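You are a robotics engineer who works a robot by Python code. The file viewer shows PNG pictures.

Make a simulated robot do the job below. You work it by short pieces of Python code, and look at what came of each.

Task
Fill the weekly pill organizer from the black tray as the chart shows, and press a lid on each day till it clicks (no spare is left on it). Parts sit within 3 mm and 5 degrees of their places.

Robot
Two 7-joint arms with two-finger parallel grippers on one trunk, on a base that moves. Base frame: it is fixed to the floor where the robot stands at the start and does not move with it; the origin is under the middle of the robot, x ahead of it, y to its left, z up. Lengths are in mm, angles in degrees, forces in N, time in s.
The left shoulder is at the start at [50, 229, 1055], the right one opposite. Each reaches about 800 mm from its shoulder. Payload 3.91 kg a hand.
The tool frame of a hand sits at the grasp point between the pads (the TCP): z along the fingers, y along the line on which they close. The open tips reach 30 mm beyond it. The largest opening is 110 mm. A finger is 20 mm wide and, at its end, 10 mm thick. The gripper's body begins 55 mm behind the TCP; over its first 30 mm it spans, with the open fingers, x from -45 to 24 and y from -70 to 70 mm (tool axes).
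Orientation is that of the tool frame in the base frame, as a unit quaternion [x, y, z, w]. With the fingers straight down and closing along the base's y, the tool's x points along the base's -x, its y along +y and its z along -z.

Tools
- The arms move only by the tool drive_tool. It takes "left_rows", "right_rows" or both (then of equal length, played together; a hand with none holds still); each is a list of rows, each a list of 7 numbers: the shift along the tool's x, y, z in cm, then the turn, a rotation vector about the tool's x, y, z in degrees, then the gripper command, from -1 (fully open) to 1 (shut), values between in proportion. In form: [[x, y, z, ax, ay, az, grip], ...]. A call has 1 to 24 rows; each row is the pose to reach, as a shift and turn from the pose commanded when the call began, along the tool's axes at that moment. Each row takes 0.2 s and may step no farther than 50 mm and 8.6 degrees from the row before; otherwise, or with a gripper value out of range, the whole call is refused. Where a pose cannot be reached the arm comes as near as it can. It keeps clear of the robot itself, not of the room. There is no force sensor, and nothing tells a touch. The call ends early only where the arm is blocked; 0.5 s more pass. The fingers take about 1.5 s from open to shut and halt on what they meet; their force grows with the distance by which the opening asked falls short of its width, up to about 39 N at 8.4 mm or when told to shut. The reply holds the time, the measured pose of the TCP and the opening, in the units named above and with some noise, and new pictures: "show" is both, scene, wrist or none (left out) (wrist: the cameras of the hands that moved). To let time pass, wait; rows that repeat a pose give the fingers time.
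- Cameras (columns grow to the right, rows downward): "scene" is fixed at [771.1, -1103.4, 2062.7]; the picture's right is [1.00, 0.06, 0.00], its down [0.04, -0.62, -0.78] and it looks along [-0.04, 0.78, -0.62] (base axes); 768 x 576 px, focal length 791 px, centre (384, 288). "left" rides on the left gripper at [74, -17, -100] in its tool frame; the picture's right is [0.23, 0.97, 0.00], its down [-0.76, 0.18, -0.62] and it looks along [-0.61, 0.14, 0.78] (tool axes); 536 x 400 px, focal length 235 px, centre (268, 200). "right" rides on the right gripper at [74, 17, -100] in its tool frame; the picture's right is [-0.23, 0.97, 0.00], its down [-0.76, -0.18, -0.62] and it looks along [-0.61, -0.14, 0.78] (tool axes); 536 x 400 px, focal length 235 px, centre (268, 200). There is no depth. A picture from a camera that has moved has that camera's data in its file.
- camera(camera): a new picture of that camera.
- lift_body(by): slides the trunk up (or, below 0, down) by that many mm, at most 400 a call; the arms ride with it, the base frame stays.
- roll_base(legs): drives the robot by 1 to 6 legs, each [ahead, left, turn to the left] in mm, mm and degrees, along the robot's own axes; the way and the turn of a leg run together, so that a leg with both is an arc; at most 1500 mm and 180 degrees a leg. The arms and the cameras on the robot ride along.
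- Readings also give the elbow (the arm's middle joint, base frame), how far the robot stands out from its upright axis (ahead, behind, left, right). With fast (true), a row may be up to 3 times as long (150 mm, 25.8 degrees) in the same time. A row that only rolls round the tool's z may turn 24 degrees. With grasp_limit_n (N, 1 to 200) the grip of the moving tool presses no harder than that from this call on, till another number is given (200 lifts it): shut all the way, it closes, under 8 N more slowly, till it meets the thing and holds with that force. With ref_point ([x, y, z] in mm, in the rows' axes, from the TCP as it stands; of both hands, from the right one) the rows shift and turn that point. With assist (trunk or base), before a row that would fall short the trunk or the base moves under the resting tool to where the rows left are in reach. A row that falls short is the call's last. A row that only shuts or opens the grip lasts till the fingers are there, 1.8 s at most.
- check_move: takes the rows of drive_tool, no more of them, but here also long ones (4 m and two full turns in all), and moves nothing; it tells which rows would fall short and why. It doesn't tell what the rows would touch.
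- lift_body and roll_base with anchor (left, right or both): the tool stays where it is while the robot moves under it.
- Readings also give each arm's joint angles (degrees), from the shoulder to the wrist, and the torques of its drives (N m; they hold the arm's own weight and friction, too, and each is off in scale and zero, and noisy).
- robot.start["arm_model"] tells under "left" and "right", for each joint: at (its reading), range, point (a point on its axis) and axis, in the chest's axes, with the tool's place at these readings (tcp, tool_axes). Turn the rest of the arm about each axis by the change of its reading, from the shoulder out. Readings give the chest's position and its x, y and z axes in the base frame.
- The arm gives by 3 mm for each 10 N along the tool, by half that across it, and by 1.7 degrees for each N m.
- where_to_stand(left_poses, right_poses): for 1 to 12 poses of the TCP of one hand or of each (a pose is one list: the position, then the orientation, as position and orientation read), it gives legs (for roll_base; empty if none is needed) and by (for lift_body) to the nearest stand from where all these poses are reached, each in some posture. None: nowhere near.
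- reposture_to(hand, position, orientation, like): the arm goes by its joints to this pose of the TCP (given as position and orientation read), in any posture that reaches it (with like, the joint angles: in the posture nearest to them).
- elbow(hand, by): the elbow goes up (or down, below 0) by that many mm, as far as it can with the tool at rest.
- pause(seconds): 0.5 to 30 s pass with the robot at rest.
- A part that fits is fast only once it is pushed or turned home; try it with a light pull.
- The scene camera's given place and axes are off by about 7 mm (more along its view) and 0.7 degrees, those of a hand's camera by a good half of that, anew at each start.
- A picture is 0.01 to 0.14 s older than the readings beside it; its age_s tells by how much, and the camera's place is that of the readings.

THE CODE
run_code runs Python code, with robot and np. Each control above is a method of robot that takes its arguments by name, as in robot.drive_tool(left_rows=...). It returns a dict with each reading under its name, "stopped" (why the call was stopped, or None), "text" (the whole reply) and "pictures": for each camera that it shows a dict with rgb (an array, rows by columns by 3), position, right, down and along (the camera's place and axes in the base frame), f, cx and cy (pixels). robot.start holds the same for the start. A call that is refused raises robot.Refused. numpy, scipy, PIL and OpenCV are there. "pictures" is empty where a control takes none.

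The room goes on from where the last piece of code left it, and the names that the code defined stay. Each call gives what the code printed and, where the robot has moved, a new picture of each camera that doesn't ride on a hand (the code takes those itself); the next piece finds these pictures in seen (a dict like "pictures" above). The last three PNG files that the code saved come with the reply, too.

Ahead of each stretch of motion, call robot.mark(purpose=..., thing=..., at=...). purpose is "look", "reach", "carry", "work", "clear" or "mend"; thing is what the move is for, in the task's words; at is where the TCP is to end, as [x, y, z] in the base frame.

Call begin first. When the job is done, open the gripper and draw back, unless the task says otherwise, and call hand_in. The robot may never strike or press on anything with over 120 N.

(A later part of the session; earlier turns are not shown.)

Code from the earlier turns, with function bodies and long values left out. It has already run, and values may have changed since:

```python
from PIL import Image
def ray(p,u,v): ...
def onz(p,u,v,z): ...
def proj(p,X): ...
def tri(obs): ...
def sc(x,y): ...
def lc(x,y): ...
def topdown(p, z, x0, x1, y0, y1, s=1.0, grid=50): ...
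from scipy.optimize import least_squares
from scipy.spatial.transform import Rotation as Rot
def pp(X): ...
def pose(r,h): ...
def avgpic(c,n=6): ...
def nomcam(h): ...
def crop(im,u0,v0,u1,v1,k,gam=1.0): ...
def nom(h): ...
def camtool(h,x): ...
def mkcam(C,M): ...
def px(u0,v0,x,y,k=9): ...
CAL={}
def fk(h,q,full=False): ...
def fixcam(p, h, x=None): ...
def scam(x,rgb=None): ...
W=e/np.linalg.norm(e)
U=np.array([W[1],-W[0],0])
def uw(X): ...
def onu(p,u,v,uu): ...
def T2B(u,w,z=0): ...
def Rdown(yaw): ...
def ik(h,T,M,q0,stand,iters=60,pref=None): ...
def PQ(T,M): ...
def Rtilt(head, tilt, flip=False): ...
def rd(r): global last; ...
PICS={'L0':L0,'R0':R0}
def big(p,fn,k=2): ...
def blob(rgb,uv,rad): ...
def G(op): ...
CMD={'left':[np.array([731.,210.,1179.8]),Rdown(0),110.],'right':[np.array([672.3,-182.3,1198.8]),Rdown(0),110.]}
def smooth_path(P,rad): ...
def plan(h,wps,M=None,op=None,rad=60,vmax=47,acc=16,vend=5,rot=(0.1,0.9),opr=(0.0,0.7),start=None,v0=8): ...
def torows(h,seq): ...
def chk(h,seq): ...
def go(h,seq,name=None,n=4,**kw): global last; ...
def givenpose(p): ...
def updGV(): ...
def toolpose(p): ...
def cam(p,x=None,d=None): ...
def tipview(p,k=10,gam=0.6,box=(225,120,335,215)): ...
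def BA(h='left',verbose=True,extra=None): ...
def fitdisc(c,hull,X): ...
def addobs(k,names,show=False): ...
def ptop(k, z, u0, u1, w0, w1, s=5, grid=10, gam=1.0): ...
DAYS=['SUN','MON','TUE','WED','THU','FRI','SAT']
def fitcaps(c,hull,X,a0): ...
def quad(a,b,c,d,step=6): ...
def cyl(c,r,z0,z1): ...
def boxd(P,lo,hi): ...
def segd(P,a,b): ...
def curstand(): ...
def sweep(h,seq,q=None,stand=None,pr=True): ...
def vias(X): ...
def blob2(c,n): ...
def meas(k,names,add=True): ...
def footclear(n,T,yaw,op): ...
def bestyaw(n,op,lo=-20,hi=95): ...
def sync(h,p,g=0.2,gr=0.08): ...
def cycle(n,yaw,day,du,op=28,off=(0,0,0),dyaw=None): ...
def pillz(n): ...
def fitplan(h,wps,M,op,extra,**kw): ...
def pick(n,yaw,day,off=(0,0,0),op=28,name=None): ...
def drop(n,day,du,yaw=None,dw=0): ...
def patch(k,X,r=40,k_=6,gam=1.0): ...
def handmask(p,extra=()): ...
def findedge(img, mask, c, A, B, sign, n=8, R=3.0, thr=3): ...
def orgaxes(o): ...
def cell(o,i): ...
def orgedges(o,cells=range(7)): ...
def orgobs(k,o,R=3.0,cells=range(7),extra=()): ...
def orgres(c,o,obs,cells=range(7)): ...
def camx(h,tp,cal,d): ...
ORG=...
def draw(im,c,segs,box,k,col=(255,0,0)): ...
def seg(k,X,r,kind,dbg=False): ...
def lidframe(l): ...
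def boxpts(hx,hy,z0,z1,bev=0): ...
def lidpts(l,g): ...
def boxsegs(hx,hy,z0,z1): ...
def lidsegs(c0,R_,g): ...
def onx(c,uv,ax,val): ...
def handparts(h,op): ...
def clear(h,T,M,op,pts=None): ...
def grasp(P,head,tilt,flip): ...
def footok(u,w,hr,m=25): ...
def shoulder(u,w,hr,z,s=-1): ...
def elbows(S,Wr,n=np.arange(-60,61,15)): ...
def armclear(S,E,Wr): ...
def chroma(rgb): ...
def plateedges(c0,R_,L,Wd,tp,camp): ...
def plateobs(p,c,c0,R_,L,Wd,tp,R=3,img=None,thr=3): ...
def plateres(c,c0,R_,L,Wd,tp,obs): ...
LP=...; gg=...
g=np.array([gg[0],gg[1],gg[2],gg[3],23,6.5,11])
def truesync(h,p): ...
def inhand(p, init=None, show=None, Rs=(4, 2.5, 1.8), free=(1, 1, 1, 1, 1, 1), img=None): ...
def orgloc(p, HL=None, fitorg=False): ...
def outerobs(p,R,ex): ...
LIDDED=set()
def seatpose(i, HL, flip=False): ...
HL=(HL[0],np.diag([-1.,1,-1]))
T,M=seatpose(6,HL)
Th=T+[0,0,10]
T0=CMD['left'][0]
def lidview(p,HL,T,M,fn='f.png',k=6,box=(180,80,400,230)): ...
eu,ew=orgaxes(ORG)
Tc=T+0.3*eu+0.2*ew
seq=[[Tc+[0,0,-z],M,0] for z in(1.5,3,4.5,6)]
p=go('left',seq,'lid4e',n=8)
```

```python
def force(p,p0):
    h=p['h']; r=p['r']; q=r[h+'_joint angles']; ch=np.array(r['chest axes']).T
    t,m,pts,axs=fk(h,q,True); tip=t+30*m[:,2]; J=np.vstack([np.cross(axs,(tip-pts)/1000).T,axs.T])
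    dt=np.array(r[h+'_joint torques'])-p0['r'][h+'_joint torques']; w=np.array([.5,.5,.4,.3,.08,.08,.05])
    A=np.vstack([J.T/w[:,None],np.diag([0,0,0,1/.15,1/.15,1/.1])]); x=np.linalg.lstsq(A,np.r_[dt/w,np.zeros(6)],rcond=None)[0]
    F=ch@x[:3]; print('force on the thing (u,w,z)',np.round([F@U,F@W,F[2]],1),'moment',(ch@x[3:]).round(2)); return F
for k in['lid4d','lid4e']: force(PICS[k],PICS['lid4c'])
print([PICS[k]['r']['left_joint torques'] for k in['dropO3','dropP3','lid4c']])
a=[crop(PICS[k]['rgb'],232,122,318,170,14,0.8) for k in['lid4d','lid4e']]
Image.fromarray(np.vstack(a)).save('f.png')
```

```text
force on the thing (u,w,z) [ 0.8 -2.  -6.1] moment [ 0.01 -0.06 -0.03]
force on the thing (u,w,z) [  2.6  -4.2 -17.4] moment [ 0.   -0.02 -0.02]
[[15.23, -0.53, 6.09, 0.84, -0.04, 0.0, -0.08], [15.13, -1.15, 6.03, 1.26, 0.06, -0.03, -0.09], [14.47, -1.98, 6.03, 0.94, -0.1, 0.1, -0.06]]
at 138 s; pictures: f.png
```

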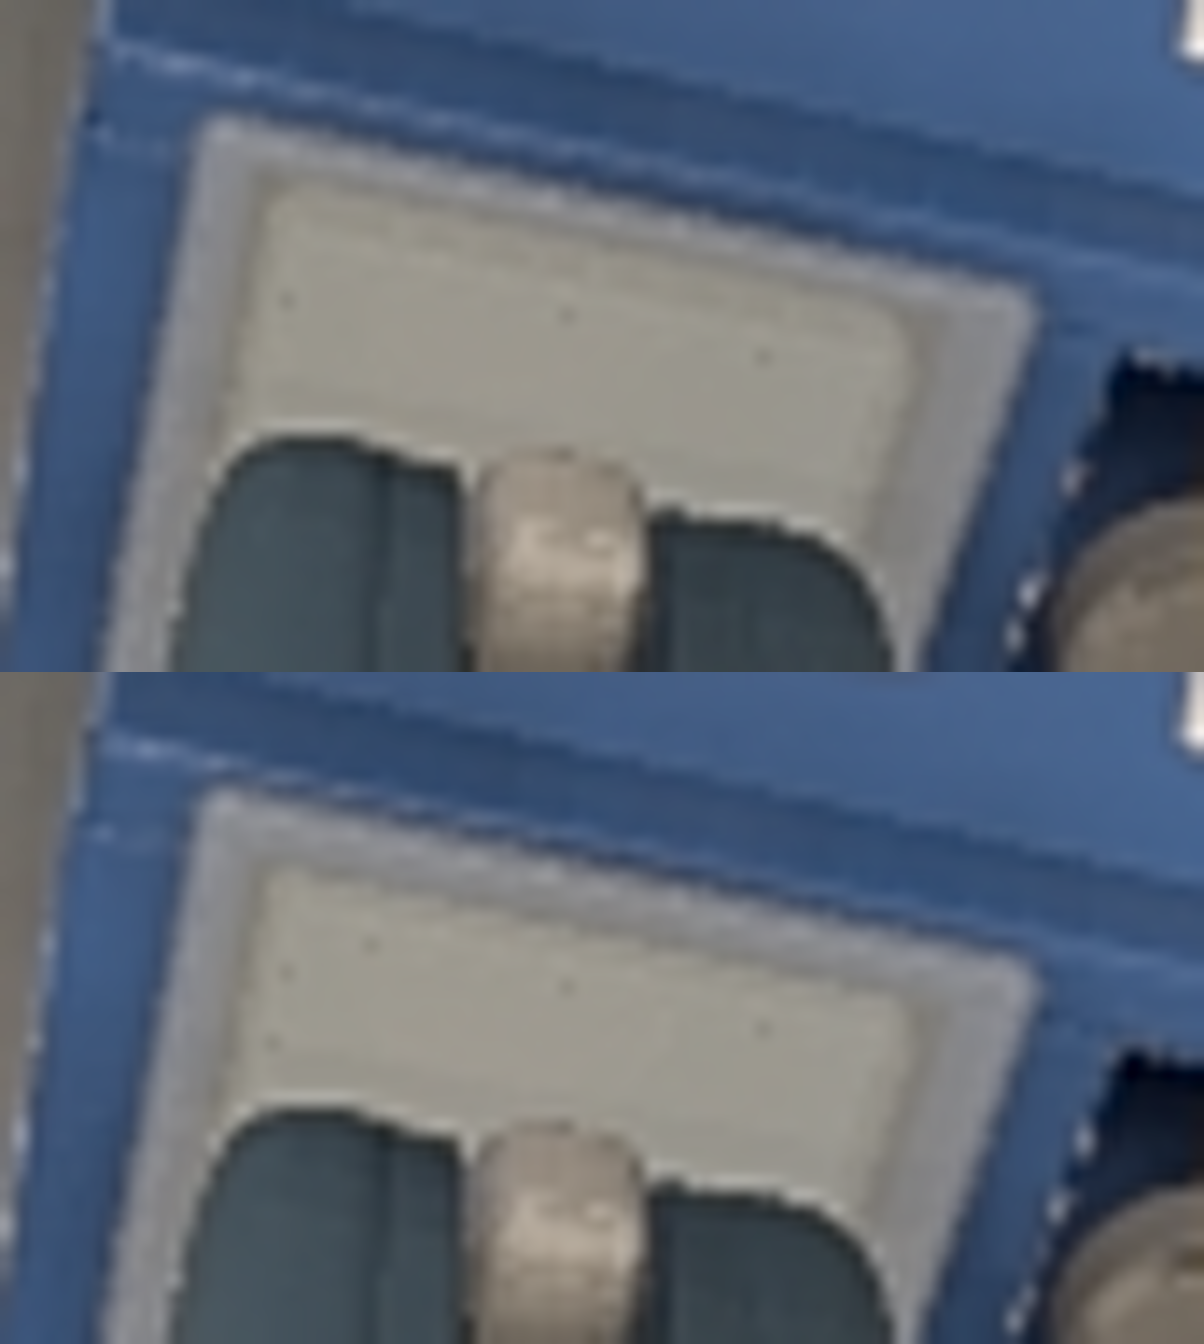

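```python
box=np.array([232,122,318,170]); a=[]
ct=mkcam(*camtool('left',CAL['left']))
for k in['lid4b','lid4d','lid4e']:
    im=crop(PICS[k]['rgb'],*box,10,1.0).astype(float); lo,hi=(105,175) if k=='lid4b' else (70,160); im=((im-lo)/(hi-lo)*255).clip(0,255).astype(np.uint8).copy(); raw=im.copy()
    if k!='lid4b': draw(im,cam(k),[e[:2] for e in orgedges(ORG,[6])],box,10,(0,255,0))
    draw(im,ct,[(HL[0]+a_,HL[0]+b_) for a_,b_ in boxsegs(17,14,2.1,5.5)],box,10); a.append(np.hstack([raw,im]))
Image.fromarray(np.vstack(a)).save('f.png')
```

```text
at 138 s; pictures: f.png
```

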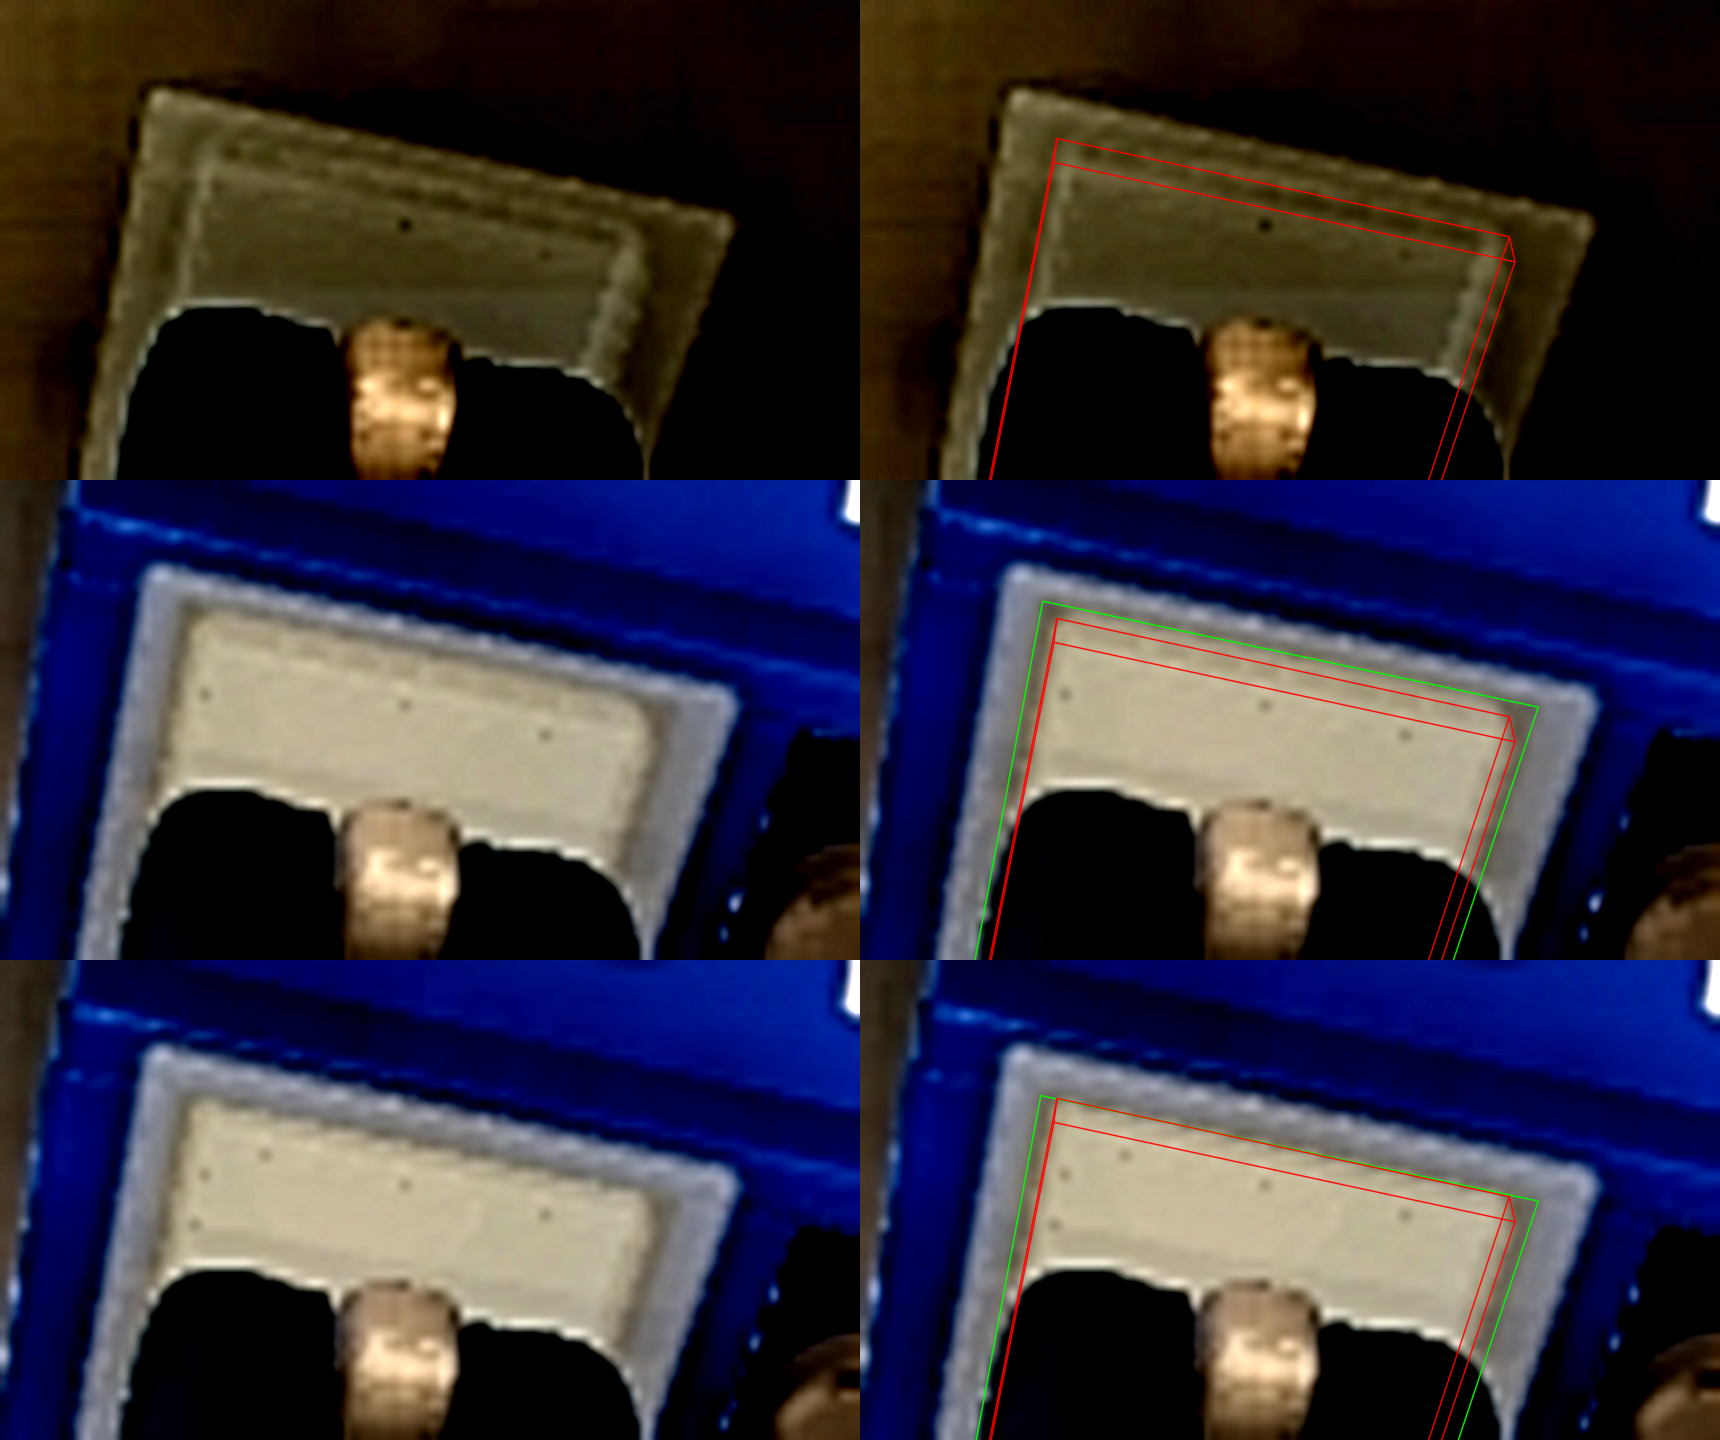

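```python
Tc=T+0.6*eu+1.2*ew
seq=[[Tc+[0,0,-z],M,0] for z in(8,10,12)]
p=go('left',seq,'lid4f',n=8); c=lidview(p,HL,T,M); force(p,PICS['lid4c'])
```

```text
lid4f t 138.4 stop None cmd [778.6 -85.1 891.8] read-cmd [ 0.1 -2.2 14.7] cam-cmd [ 0.7 -1.7 14.2] fk-cmd [ 0.1 -1.9 13.3] rot [-0.29 -0.22 -0.27] [-0.29 -0.3  -0.07] open 7.1 elb [ 610. -258. 1111.] [ 73.  -6. -84.  61.  71. -88. 104.] chest z 1199.3
  !! ["left joints allow a turn about the tool's z of: [270.0, -70.0]"]
rim fit d [-0.04  0.09 -0.13 -0.    0.06 -0.08] n 106 0 med 0.24
lid - seat (u,w,z) [-0.99 -0.46  2.47] rot [-0.3  -0.22 -0.32] torq [3.92, 0.99, -1.15, -2.17, -0.56, 0.54, -0.07]
force on the thing (u,w,z) [  1.7  -2.6 -27.5] moment [-0.    0.01 -0.01]
at 138 s; pictures: scene, f.png
```

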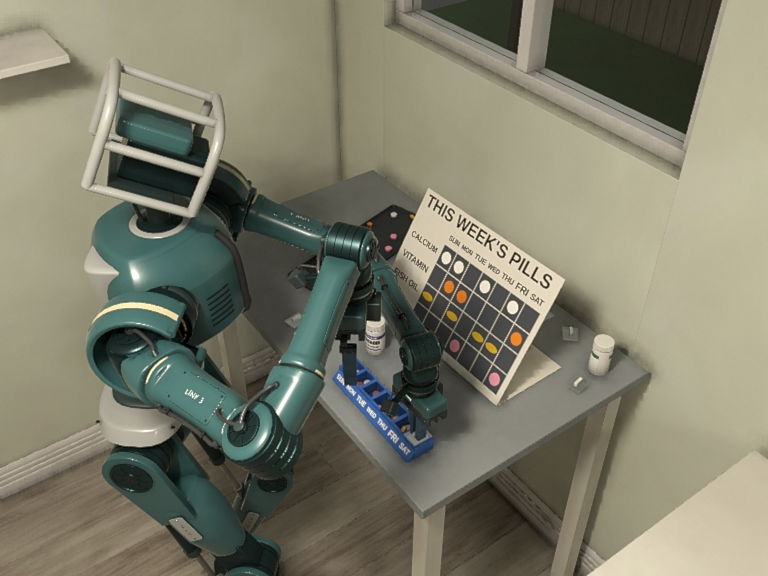

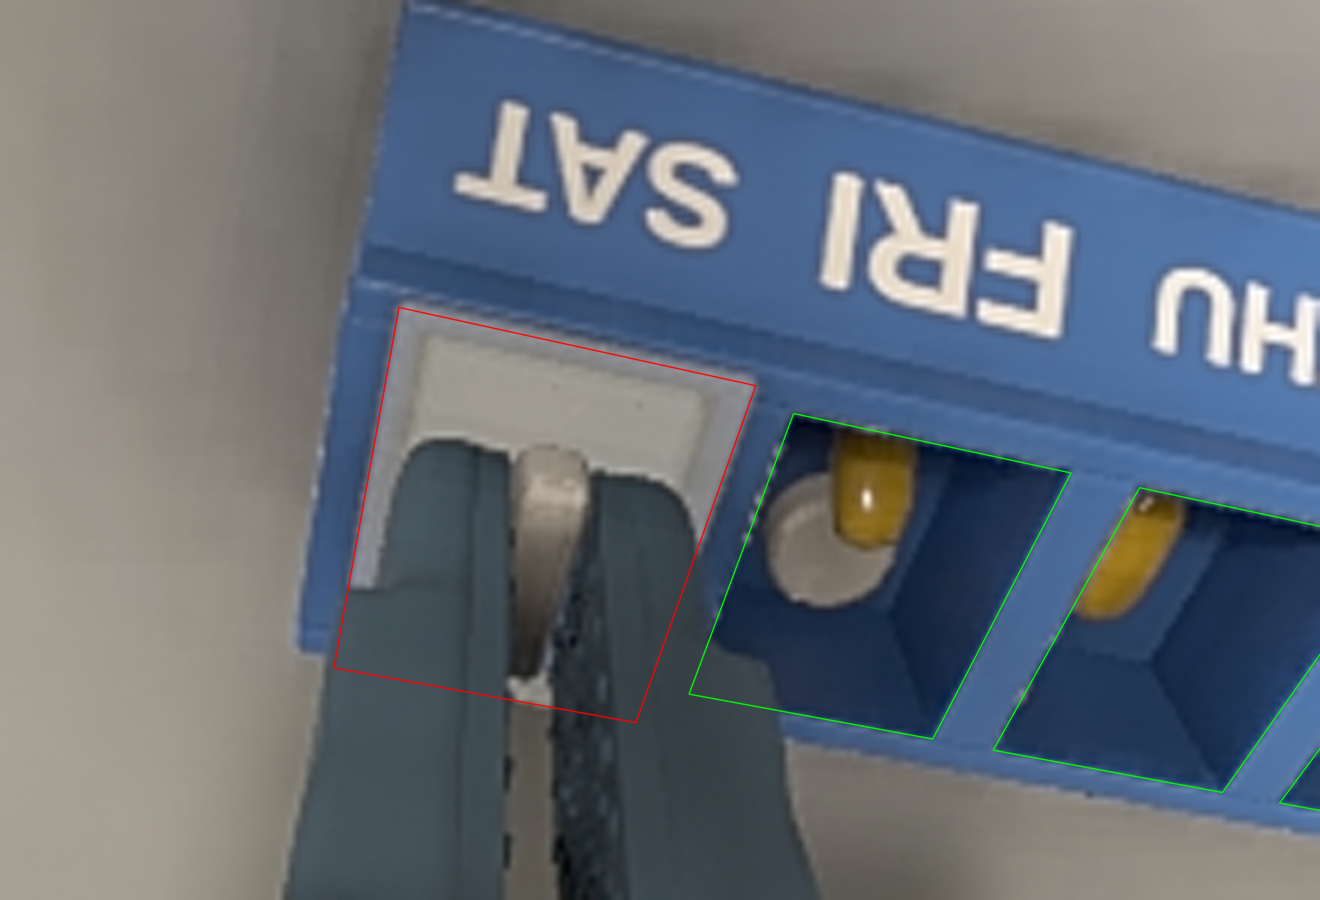

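```python
Tc=T-0.8*eu-0.3*ew
robot.mark(purpose='work',thing='light pull on the SAT lid',at=[float(v) for v in T+[0,0,3]])
seq=[[Tc+[0,0,z],M,0] for z in(-6,0,3,5)]
p=go('left',seq,'lid4g',n=8); c=lidview(p,HL,T,M); force(p,PICS['lid4c'])
```

```text
lid4g t 139.7 stop None cmd [778.4 -87.2 908.8] read-cmd [ 0.8 -1.4 -0.7] cam-cmd [ 2.   0.1 -0.5] fk-cmd [ 0.9 -0.3 -1.3] rot [-0.07 -0.15 -0.27] [-0.07 -0.16  0.1 ] open 7.1 elb [ 611. -257. 1113.] [ 73.  -6. -84.  61.  71. -88. 104.] chest z 1199.7
  !! ["left joints allow a turn about the tool's z of: [270.0, -70.0]"]
rim fit d [-0.79  0.26 -1.36  0.18  0.33 -0.22] n 108 0 med 0.25
lid - seat (u,w,z) [-1.28 -0.77  3.22] rot [ 0.1   0.15 -0.38] torq [16.08, -1.13, 6.41, 1.64, -0.1, -0.1, 0.03]
force on the thing (u,w,z) [0.2 1.3 3.6] moment [-0.05 -0.06  0.07]
at 140 s; pictures: scene, f.png
```

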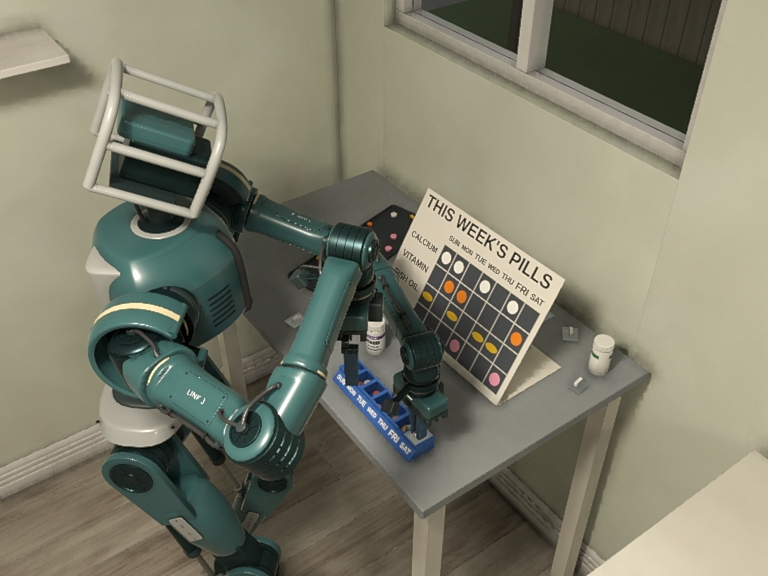

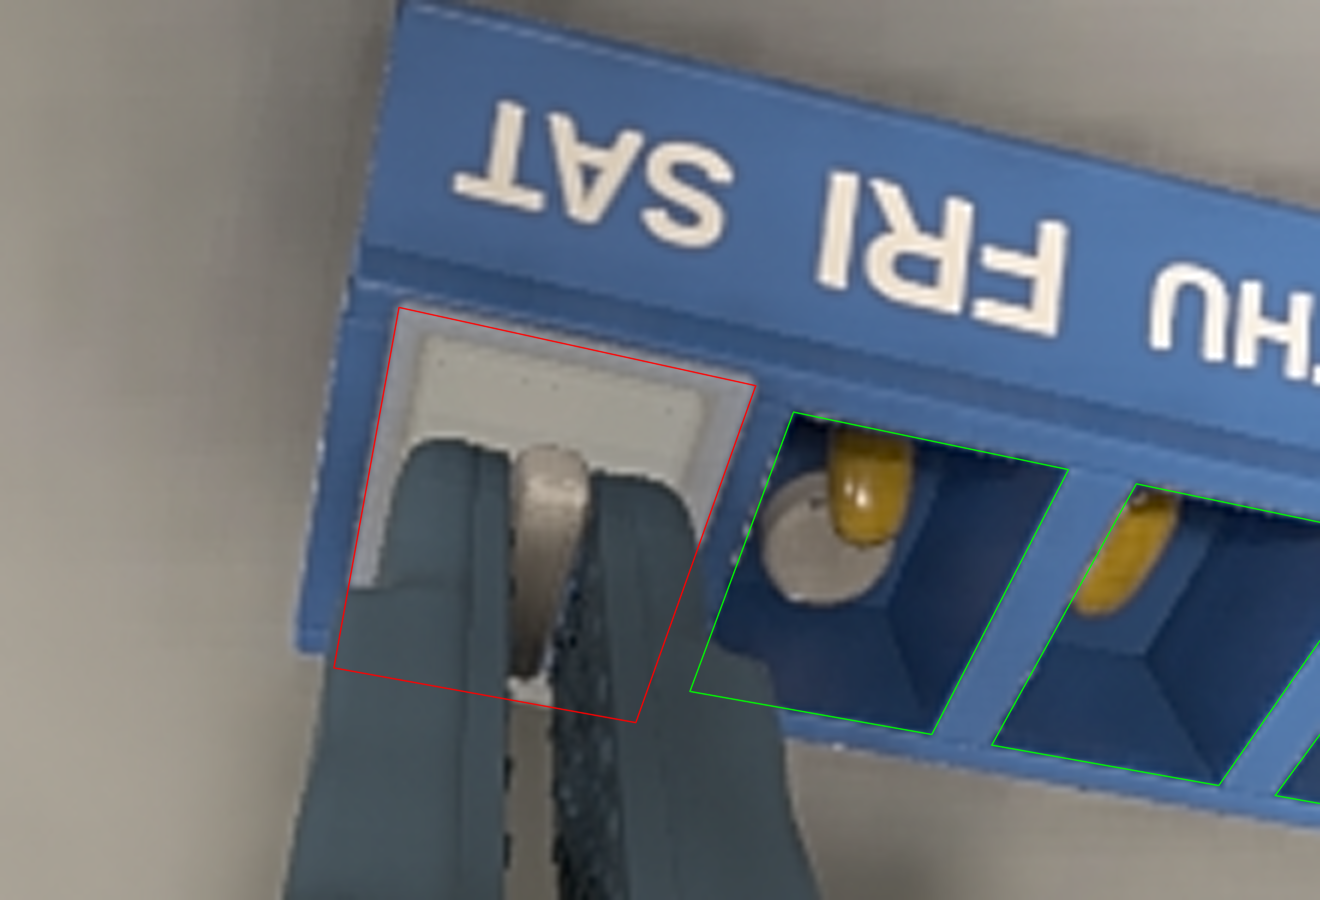

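```python
def orgfree(p,HL,T,M,pr=True):
    h=p['h']; tp=toolpose(p); d=np.array(p.get('d',np.zeros(6))); ex=[boxpts(25,21,-7,1)@HL[1].T+HL[0]]; cells=[i for i in range(7) if i not in LIDDED]; d0=p.get('d')
    for R in(2.5,1.8):
        p['d']=d; o=orgobs(p,ORG,R,cells,ex); o2=outerobs(p,R,ex)
        def f(d):
            c=camx(h,tp,CAL[h],d); return np.r_[orgres(c,ORG,o,cells)/0.3 if o else [],outerres(c,o2)/0.4 if o2 else [],d/[4,4,4,1.5,1.5,1.5]]
        r=least_squares(f,d,loss='soft_l1'); d=r.x
    p['d']=d; c=cam(p); p['d']=d0; l=c['T']+c['Rt']@HL[0]-(T+M@HL[0]); eu,ew=orgaxes(ORG)
    rv=d[3:]; out=np.array([l@eu,l@ew,l[2]])
    if pr: print('free fit: lid-seat',out.round(2),'organizer tilt about u,w,z',(-np.array([rv@eu,rv@ew,rv[2]])).round(2),'hand z by reading - seat',(tp[0][2]-T[2]).round(1),'med',np.median(np.abs(r.fun)).round(2))
    return out
for k in['lid4c','lid4d','lid4e','lid4f','lid4g']: orgfree(PICS[k],HL,T,M)
```

```text
free fit: lid-seat [-1.28  1.91  9.98] organizer tilt about u,w,z [ 0.02 -0.08  0.  ] hand z by reading - seat 9.3 med 0.32
free fit: lid-seat [-0.46 -0.36  3.4 ] organizer tilt about u,w,z [-0.04 -0.13  0.04] hand z by reading - seat 2.8 med 0.33
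free fit: lid-seat [-0.93 -0.39  2.38] organizer tilt about u,w,z [-0.04 -0.12  0.02] hand z by reading - seat 2.7 med 0.3
free fit: lid-seat [-0.97 -0.43  2.41] organizer tilt about u,w,z [-0.05 -0.09  0.08] hand z by reading - seat 2.6 med 0.32
free fit: lid-seat [-1.09 -0.56  2.77] organizer tilt about u,w,z [-0.44 -0.16  0.19] hand z by reading - seat 4.6 med 0.31
at 140 s; pictures: none, as the robot has not moved
```

```python
gg=np.array([43.2,35.4,846.6,3.0]); g=np.array([gg[0],gg[1],gg[2],gg[3],22.5,7,11.5])
HLn=inhand(PICS['lid4b']); HLn=(HLn[0],np.diag([-1.,1,-1])); Tn,Mn=seatpose(6,HLn)
for k in['lid4e','lid4f']: orgfree(PICS[k],HLn,Tn,Mn)
Tseat=T+[0,0,2.4]-0.9*eu-0.3*ew
def leave_and_grip(h,Tseat,Mseat,l,day,yaw,up=32,upl=52,vias_=(),op=22,name=None):
    pre=[[Tseat,Mseat,0],[Tseat,Mseat,0],[Tseat,Mseat,18]]
    Tg=np.r_[LP[l][:2],878.3]; Mg=Rdown(yaw)
    seq=plan(h,[Tseat+[0,0,up]]+list(vias_)+[Tg+[0,0,upl],Tg],Mg,op,rad=40,acc=12,vend=2,start=pre[-1],rot=(0.1,0.85))
    seq=pre+seq+[[Tg,Mg,op],[Tg,Mg,0]]
    if sweep(h,seq)>14 and chk(h,seq):
        robot.mark(purpose='reach',thing='lid for '+day,at=[float(v) for v in Tg])
        return go(h,seq,name or 'lid%db'%l,n=8,grasp_limit_n=25)
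    raise RuntimeError('not moved')
p=leave_and_grip('left',Tseat,M,3,'FRI',LP[3][2],up=50,upl=70); print(p['r']['left_joint torques'])
HL=inhand(p,init=(np.array([0,0,31.7]),np.diag([-1.,1,-1])),show='f.png')
```

```text
in hand [-0.46  0.29 31.75] [ 0.6 -0.3  0.5] n [10  0  5  2] med 0.33
free fit: lid-seat [ 0.01 -0.22  0.72] organizer tilt about u,w,z [-0.04 -0.12  0.02] hand z by reading - seat 1.0 med 0.3
free fit: lid-seat [-0.02 -0.26  0.75] organizer tilt about u,w,z [-0.05 -0.09  0.08] hand z by reading - seat 1.0 med 0.32
clearance {'table': (91, 'body', 17), 'b1': (51, 'cam', 19), 'chart': (76, 'finger', 17), 'b3': (275, 'elbow', 17), 'b2': (323, 'body', 17), 'wall': (330, 'elbow', 14)} ik 0.0
20 rows: every row is in reach
lid3b t 144.7 stop None cmd [763.2  84.4 878.3] read-cmd [-0.1 -0.9  1. ] cam-cmd [2.  0.7 0.8] fk-cmd [0.7 0.1 0.9] rot [-0.11  0.05 -0.13] [0.06 0.06 0.02] open 7.0 elb [ 699. -118. 1115.] [ 73.  26. -90.  90.  74. -83.  18.] chest z 1197.8
  !! ["left joints allow a turn about the tool's z of: [190.0, -160.0]"]
[14.27, 0.57, 6.59, 0.98, -0.09, 0.03, 0.03]
in hand [ 0.41  0.37 31.42] [-0.2  0.2 -0.4] n [10  0  5  2] med 0.18
at 145 s; pictures: scene, f.png
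```

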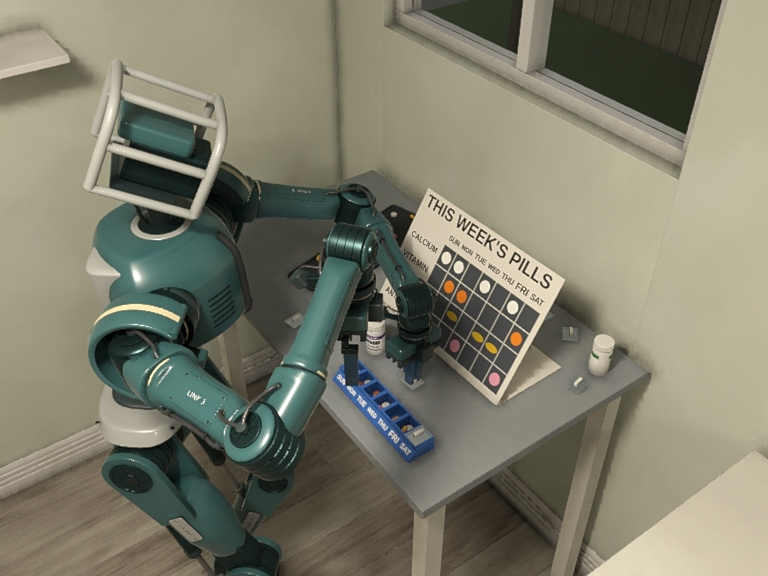

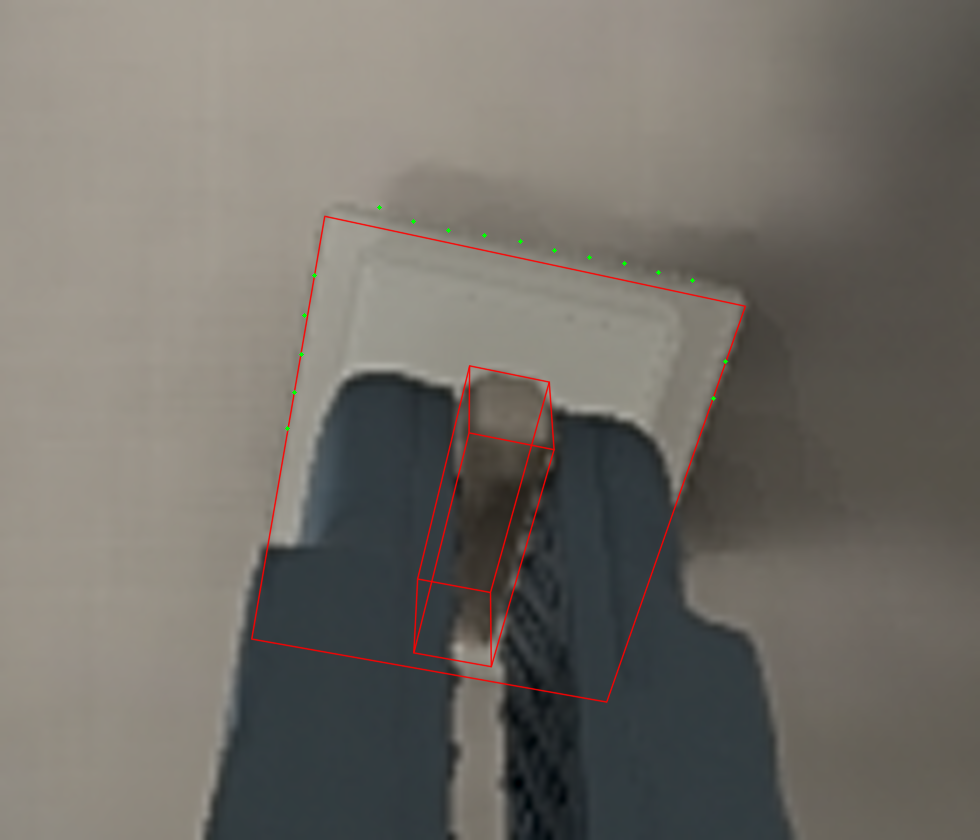

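```python
SEATDZ=0.7
def orgloc(p,HL=None):
    h=p['h']; tp=toolpose(p); d=np.zeros(6); ex=[boxpts(25,21,-7,1)@HL[1].T+HL[0]] if HL else []
    cells=[i for i in range(7) if i not in LIDDED]
    for R in(6,3,1.8):
        p['d']=d; o=orgobs(p,ORG,R,cells,ex); o2=outerobs(p,R,ex)
        def f(d):
            c=camx(h,tp,CAL[h],d); return np.r_[orgres(c,ORG,o,cells)/0.4 if o else [],outerres(c,o2)/0.5 if o2 else [],d/[2.5,2.5,1.0,.2,.2,1.0]]
        r=least_squares(f,d,loss='soft_l1'); d=r.x
    p['d']=d; print('rim fit d',d.round(2),'n',len(o),len(o2),'med',np.median(np.abs(r.fun)).round(2)); return cam(p)
def carrylid(h,i,HL,name,vias_=(),up=62,flip=False):
    T,M=seatpose(i,HL,flip); T=T+[0,0,SEATDZ]; T0=CMD[h][0]; Th=T+[0,0,9]
    seq=plan(h,[T0+[0,0,up]]+list(vias_)+[Th+[0,0,30],Th],M,None,rad=40,acc=12,vend=2,rot=(0.12,0.87))
    if sweep(h,seq)>14 and chk(h,seq):
        robot.mark(purpose='carry',thing='lid onto '+DAYS[i],at=[float(v) for v in T])
        p=go(h,seq,name,n=8); lidview(p,HL,T,M); return p,T,M
    raise RuntimeError('not moved')
HL=(np.array([0.3,0.3,31.6]),np.diag([-1.,1,-1]))
p,T,M=carrylid('left',5,HL,'lid3c',up=70)
```

```text
clearance {'b1': (57, 'cam', 0), 'chart': (80, 'tip', 0), 'table': (98, 'body', 0), 'b3': (276, 'elbow', 0), 'b2': (323, 'body', 0), 'wall': (329, 'elbow', 2)} ik 0.0
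15 rows: every row is in reach
lid3c t 148.1 stop None cmd [755.2 -56.5 915. ] read-cmd [-1.2  0.8 -0.9] cam-cmd [ 0.8 -0.2 -0.9] fk-cmd [-1.4  0.1 -1.5] rot [ 0.07 -0.22  0.1 ] [-0.01 -0.22  0.27] open 7.0 elb [ 644. -225. 1108.] [ 73.   3. -84.  76.  72. -90. 110.] chest z 1196.4
  !! ["left joints allow a turn about the tool's z of: [280.0, -80.0]"]
rim fit d [-1.17  1.37 -0.19  0.05  0.06 -0.15] n 106 0 med 0.24
lid - seat (u,w,z) [-0.61  2.33  8.06] rot [ 0.08 -0.17 -0.04] torq [13.72, -1.01, 6.42, 1.46, -0.14, 0.12, -0.03]
at 148 s; pictures: scene, f.png
```

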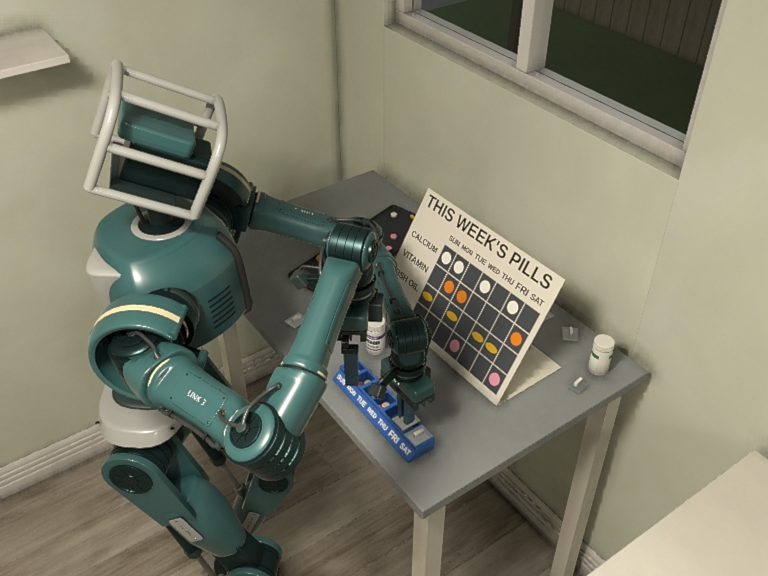

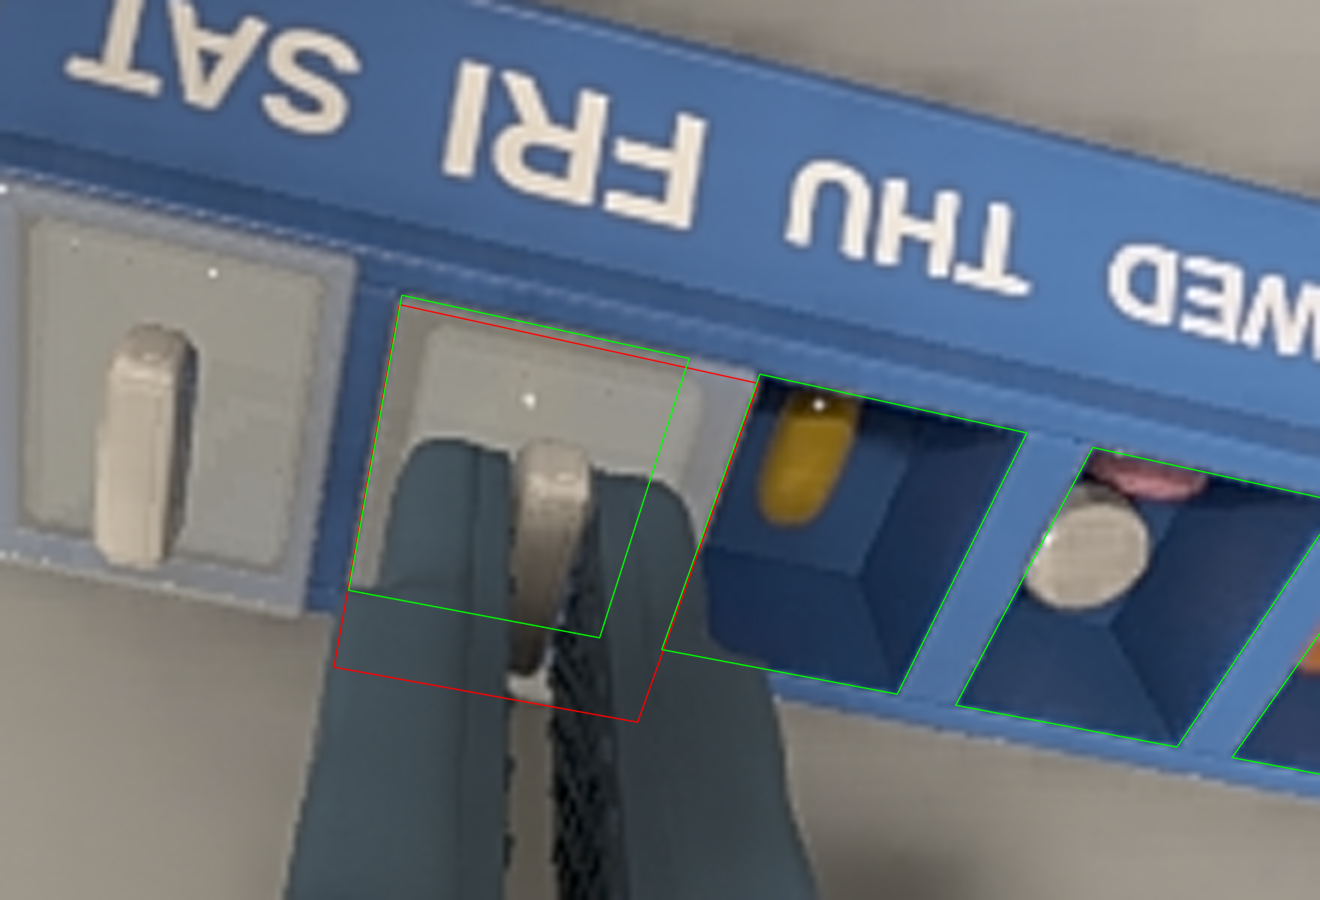

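```python
def press(h,i,HL,T,M,p,name,over=11,pull=3.2):
    truesync(h,p); z0=CMD[h][0][2]-T[2]
    zs=[z0-1.5,5.0,2.5,0,-4,-8,-over,-over,-5,0,pull]
    seq=[[T+[0,0,z],M,0] for z in zs]
    robot.mark(purpose='work',thing='press the lid on %s and try it with a light pull'%DAYS[i],at=[float(v) for v in T])
    q=go(h,seq,name,n=8); LIDDED.add(i); lidview(q,HL,T,M); orgfree(q,HL,T,M); force(q,p); return q
q=press('left',5,HL,T,M,p,'lid3g')
```

```text
lid3g t 150.7 stop None cmd [755.2 -56.5 909.2] read-cmd [ 4.  -1.1 -0.5] cam-cmd [ 6.1 -0.2  0.2] fk-cmd [ 3.1 -1.9  0.1] rot [-0.29  0.14  0.1 ] [-0.2   0.1   0.31] open 7.0 elb [ 639. -231. 1104.] [ 72.   2. -84.  74.  72. -90. 109.] chest z 1196.3
  !! ["left joints allow a turn about the tool's z of: [280.0, -90.0]"]
rim fit d [-4.24  0.38 -2.53  0.46  0.24 -0.32] n 103 0 med 0.25
lid - seat (u,w,z) [-0.33 -0.36  0.64] rot [ 0.21  0.34 -0.19] torq [15.41, -0.95, 7.17, 1.99, -0.08, 0.03, -0.03]
free fit: lid-seat [-0.02 -0.04 -0.06] organizer tilt about u,w,z [-0.67  0.21  0.26] hand z by reading - seat 3.2 med 0.32
force on the thing (u,w,z) [-0.   0.7  3.8] moment [-0.03 -0.01 -0.  ]
at 151 s; pictures: scene, f.png
```

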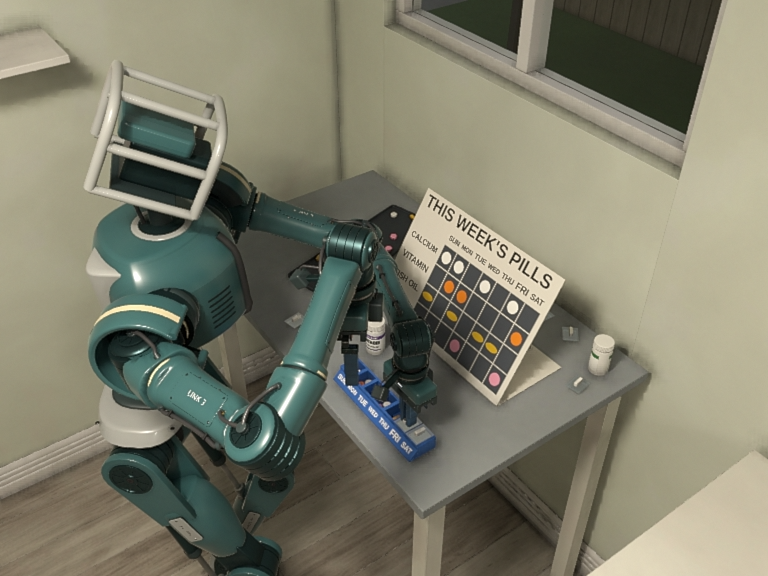

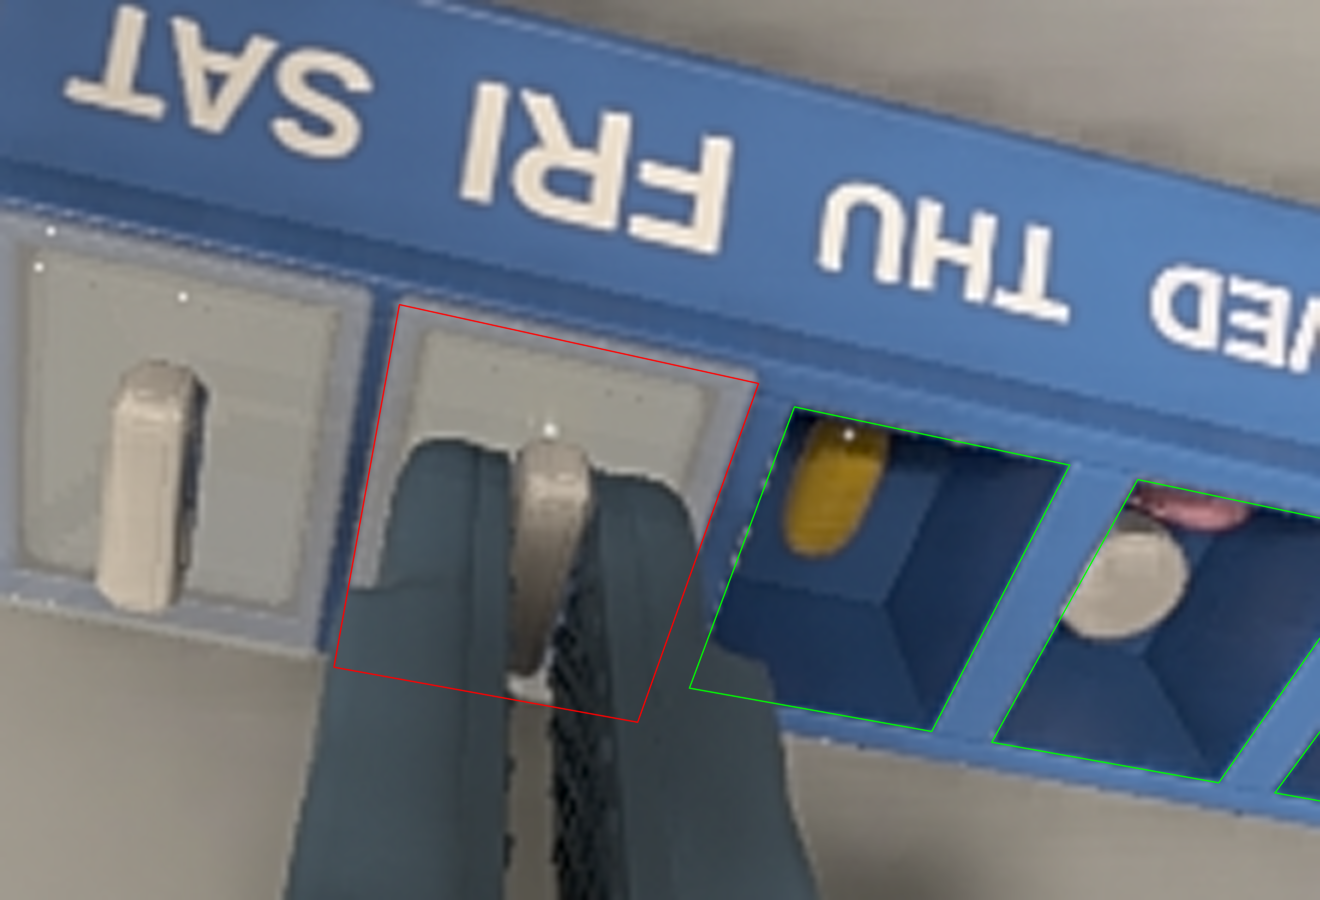

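```python
DS={'left':np.array([-2.0,1.5,-0.9]),'right':np.zeros(3)}
def truesync(h,p):
    c=cam(p); DS[h]=DS[h]+c['T']-CMD[h][0]; CMD[h][0]=c['T'].copy()
    CMD[h][1]=Rot.from_rotvec(0.5*Rot.from_matrix(c['Rt']@CMD[h][1].T).as_rotvec()).as_matrix()@CMD[h][1]
def unsync(h):
    d=DS[h].copy(); CMD[h][0]=CMD[h][0]-d; DS[h]=np.zeros(3); return -d
off=unsync('left')
p=leave_and_grip('left',T+off+[-2,0,-0.3],M,2,'THU',LP[2][2],up=55,upl=62,vias_=[T2B(583,-250,975)]); print(p['r']['left_joint torques'])
HL=inhand(p,init=(np.array([0,0,31.7]),np.diag([-1.,1,-1])),show='f.png')
```

```text
clearance {'b1': (31, 'tip', 10), 'table': (91, 'body', 16), 'chart': (93, 'finger', 17), 'b3': (278, 'elbow', 8), 'b2': (384, 'box', 0), 'wall': (319, 'elbow', 10)} ik 0.0
19 rows: every row is in reach
lid2b t 155.4 stop None cmd [585.2 269.7 878.3] read-cmd [ 0.2 -0.2  1.2] cam-cmd [ 2.3 -0.6  0.9] fk-cmd [ 1.3 -0.2  2. ] rot [ 0.11 -0.12  0.01] [-0.    0.08  0.3 ] open 7.0 elb [ 668.  131. 1145.] [ 62.  74. -89. 134.  65. -77.  57.] chest z 1196.6
  !! ["left joints allow a turn about the tool's z of: [230.0, -110.0]"]
[6.48, 3.46, 5.08, 2.23, -0.05, 0.02, -0.06]
in hand [-0.1   0.45 31.46] [ 0.1  0.1 -0.3] n [10  0  5  2] med 0.24
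at 155 s; pictures: scene, f.png
```

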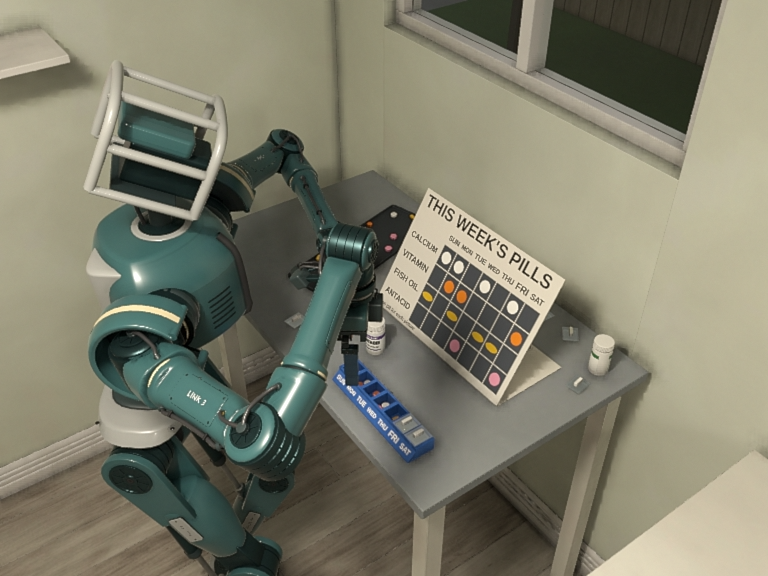

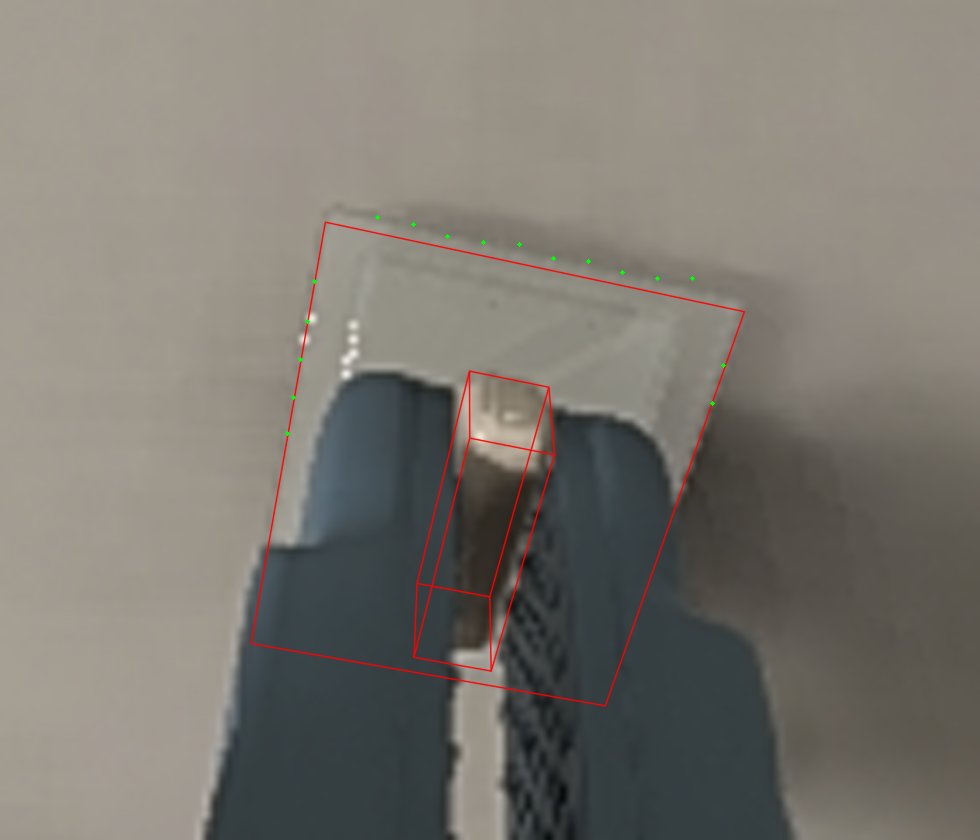

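```python
HL=(np.array([-0.2,0.35,31.65]),np.diag([-1.,1,-1]))
p,T,M=carrylid('left',4,HL,'lid2c',up=62,vias_=[T2B(580,-245,980)])
```

```text
clearance {'b1': (37, 'tip', 5), 'chart': (97, 'tip', 0), 'table': (98, 'body', 0), 'b3': (277, 'elbow', 7), 'wall': (317, 'elbow', 5), 'b2': (393, 'box', 11)} ik 0.0
12 rows: every row is in reach
lid2c t 158.3 stop None cmd [731.1 -26.7 915.1] read-cmd [ 1.7  1.  -0.6] cam-cmd [ 3.3  0.4 -1.1] fk-cmd [ 1.  -0.6 -1. ] rot [ 0.    0.   -0.16] [-0.01 -0.07 -0.04] open 7.1 elb [ 664. -197. 1104.] [ 72.   9. -84.  86.  72. -91. 114.] chest z 1197.5
  !! ["left joints allow a turn about the tool's z of: [280.0, -60.0]"]
rim fit d [-1.54  1.32 -0.24  0.08  0.12 -0.04] n 85 0 med 0.24
lid - seat (u,w,z) [1.25 1.32 8.06] rot [ 0.07  0.07 -0.22] torq [13.77, -1.46, 7.14, 1.42, -0.1, 0.04, -0.17]
at 158 s; pictures: scene, f.png
```

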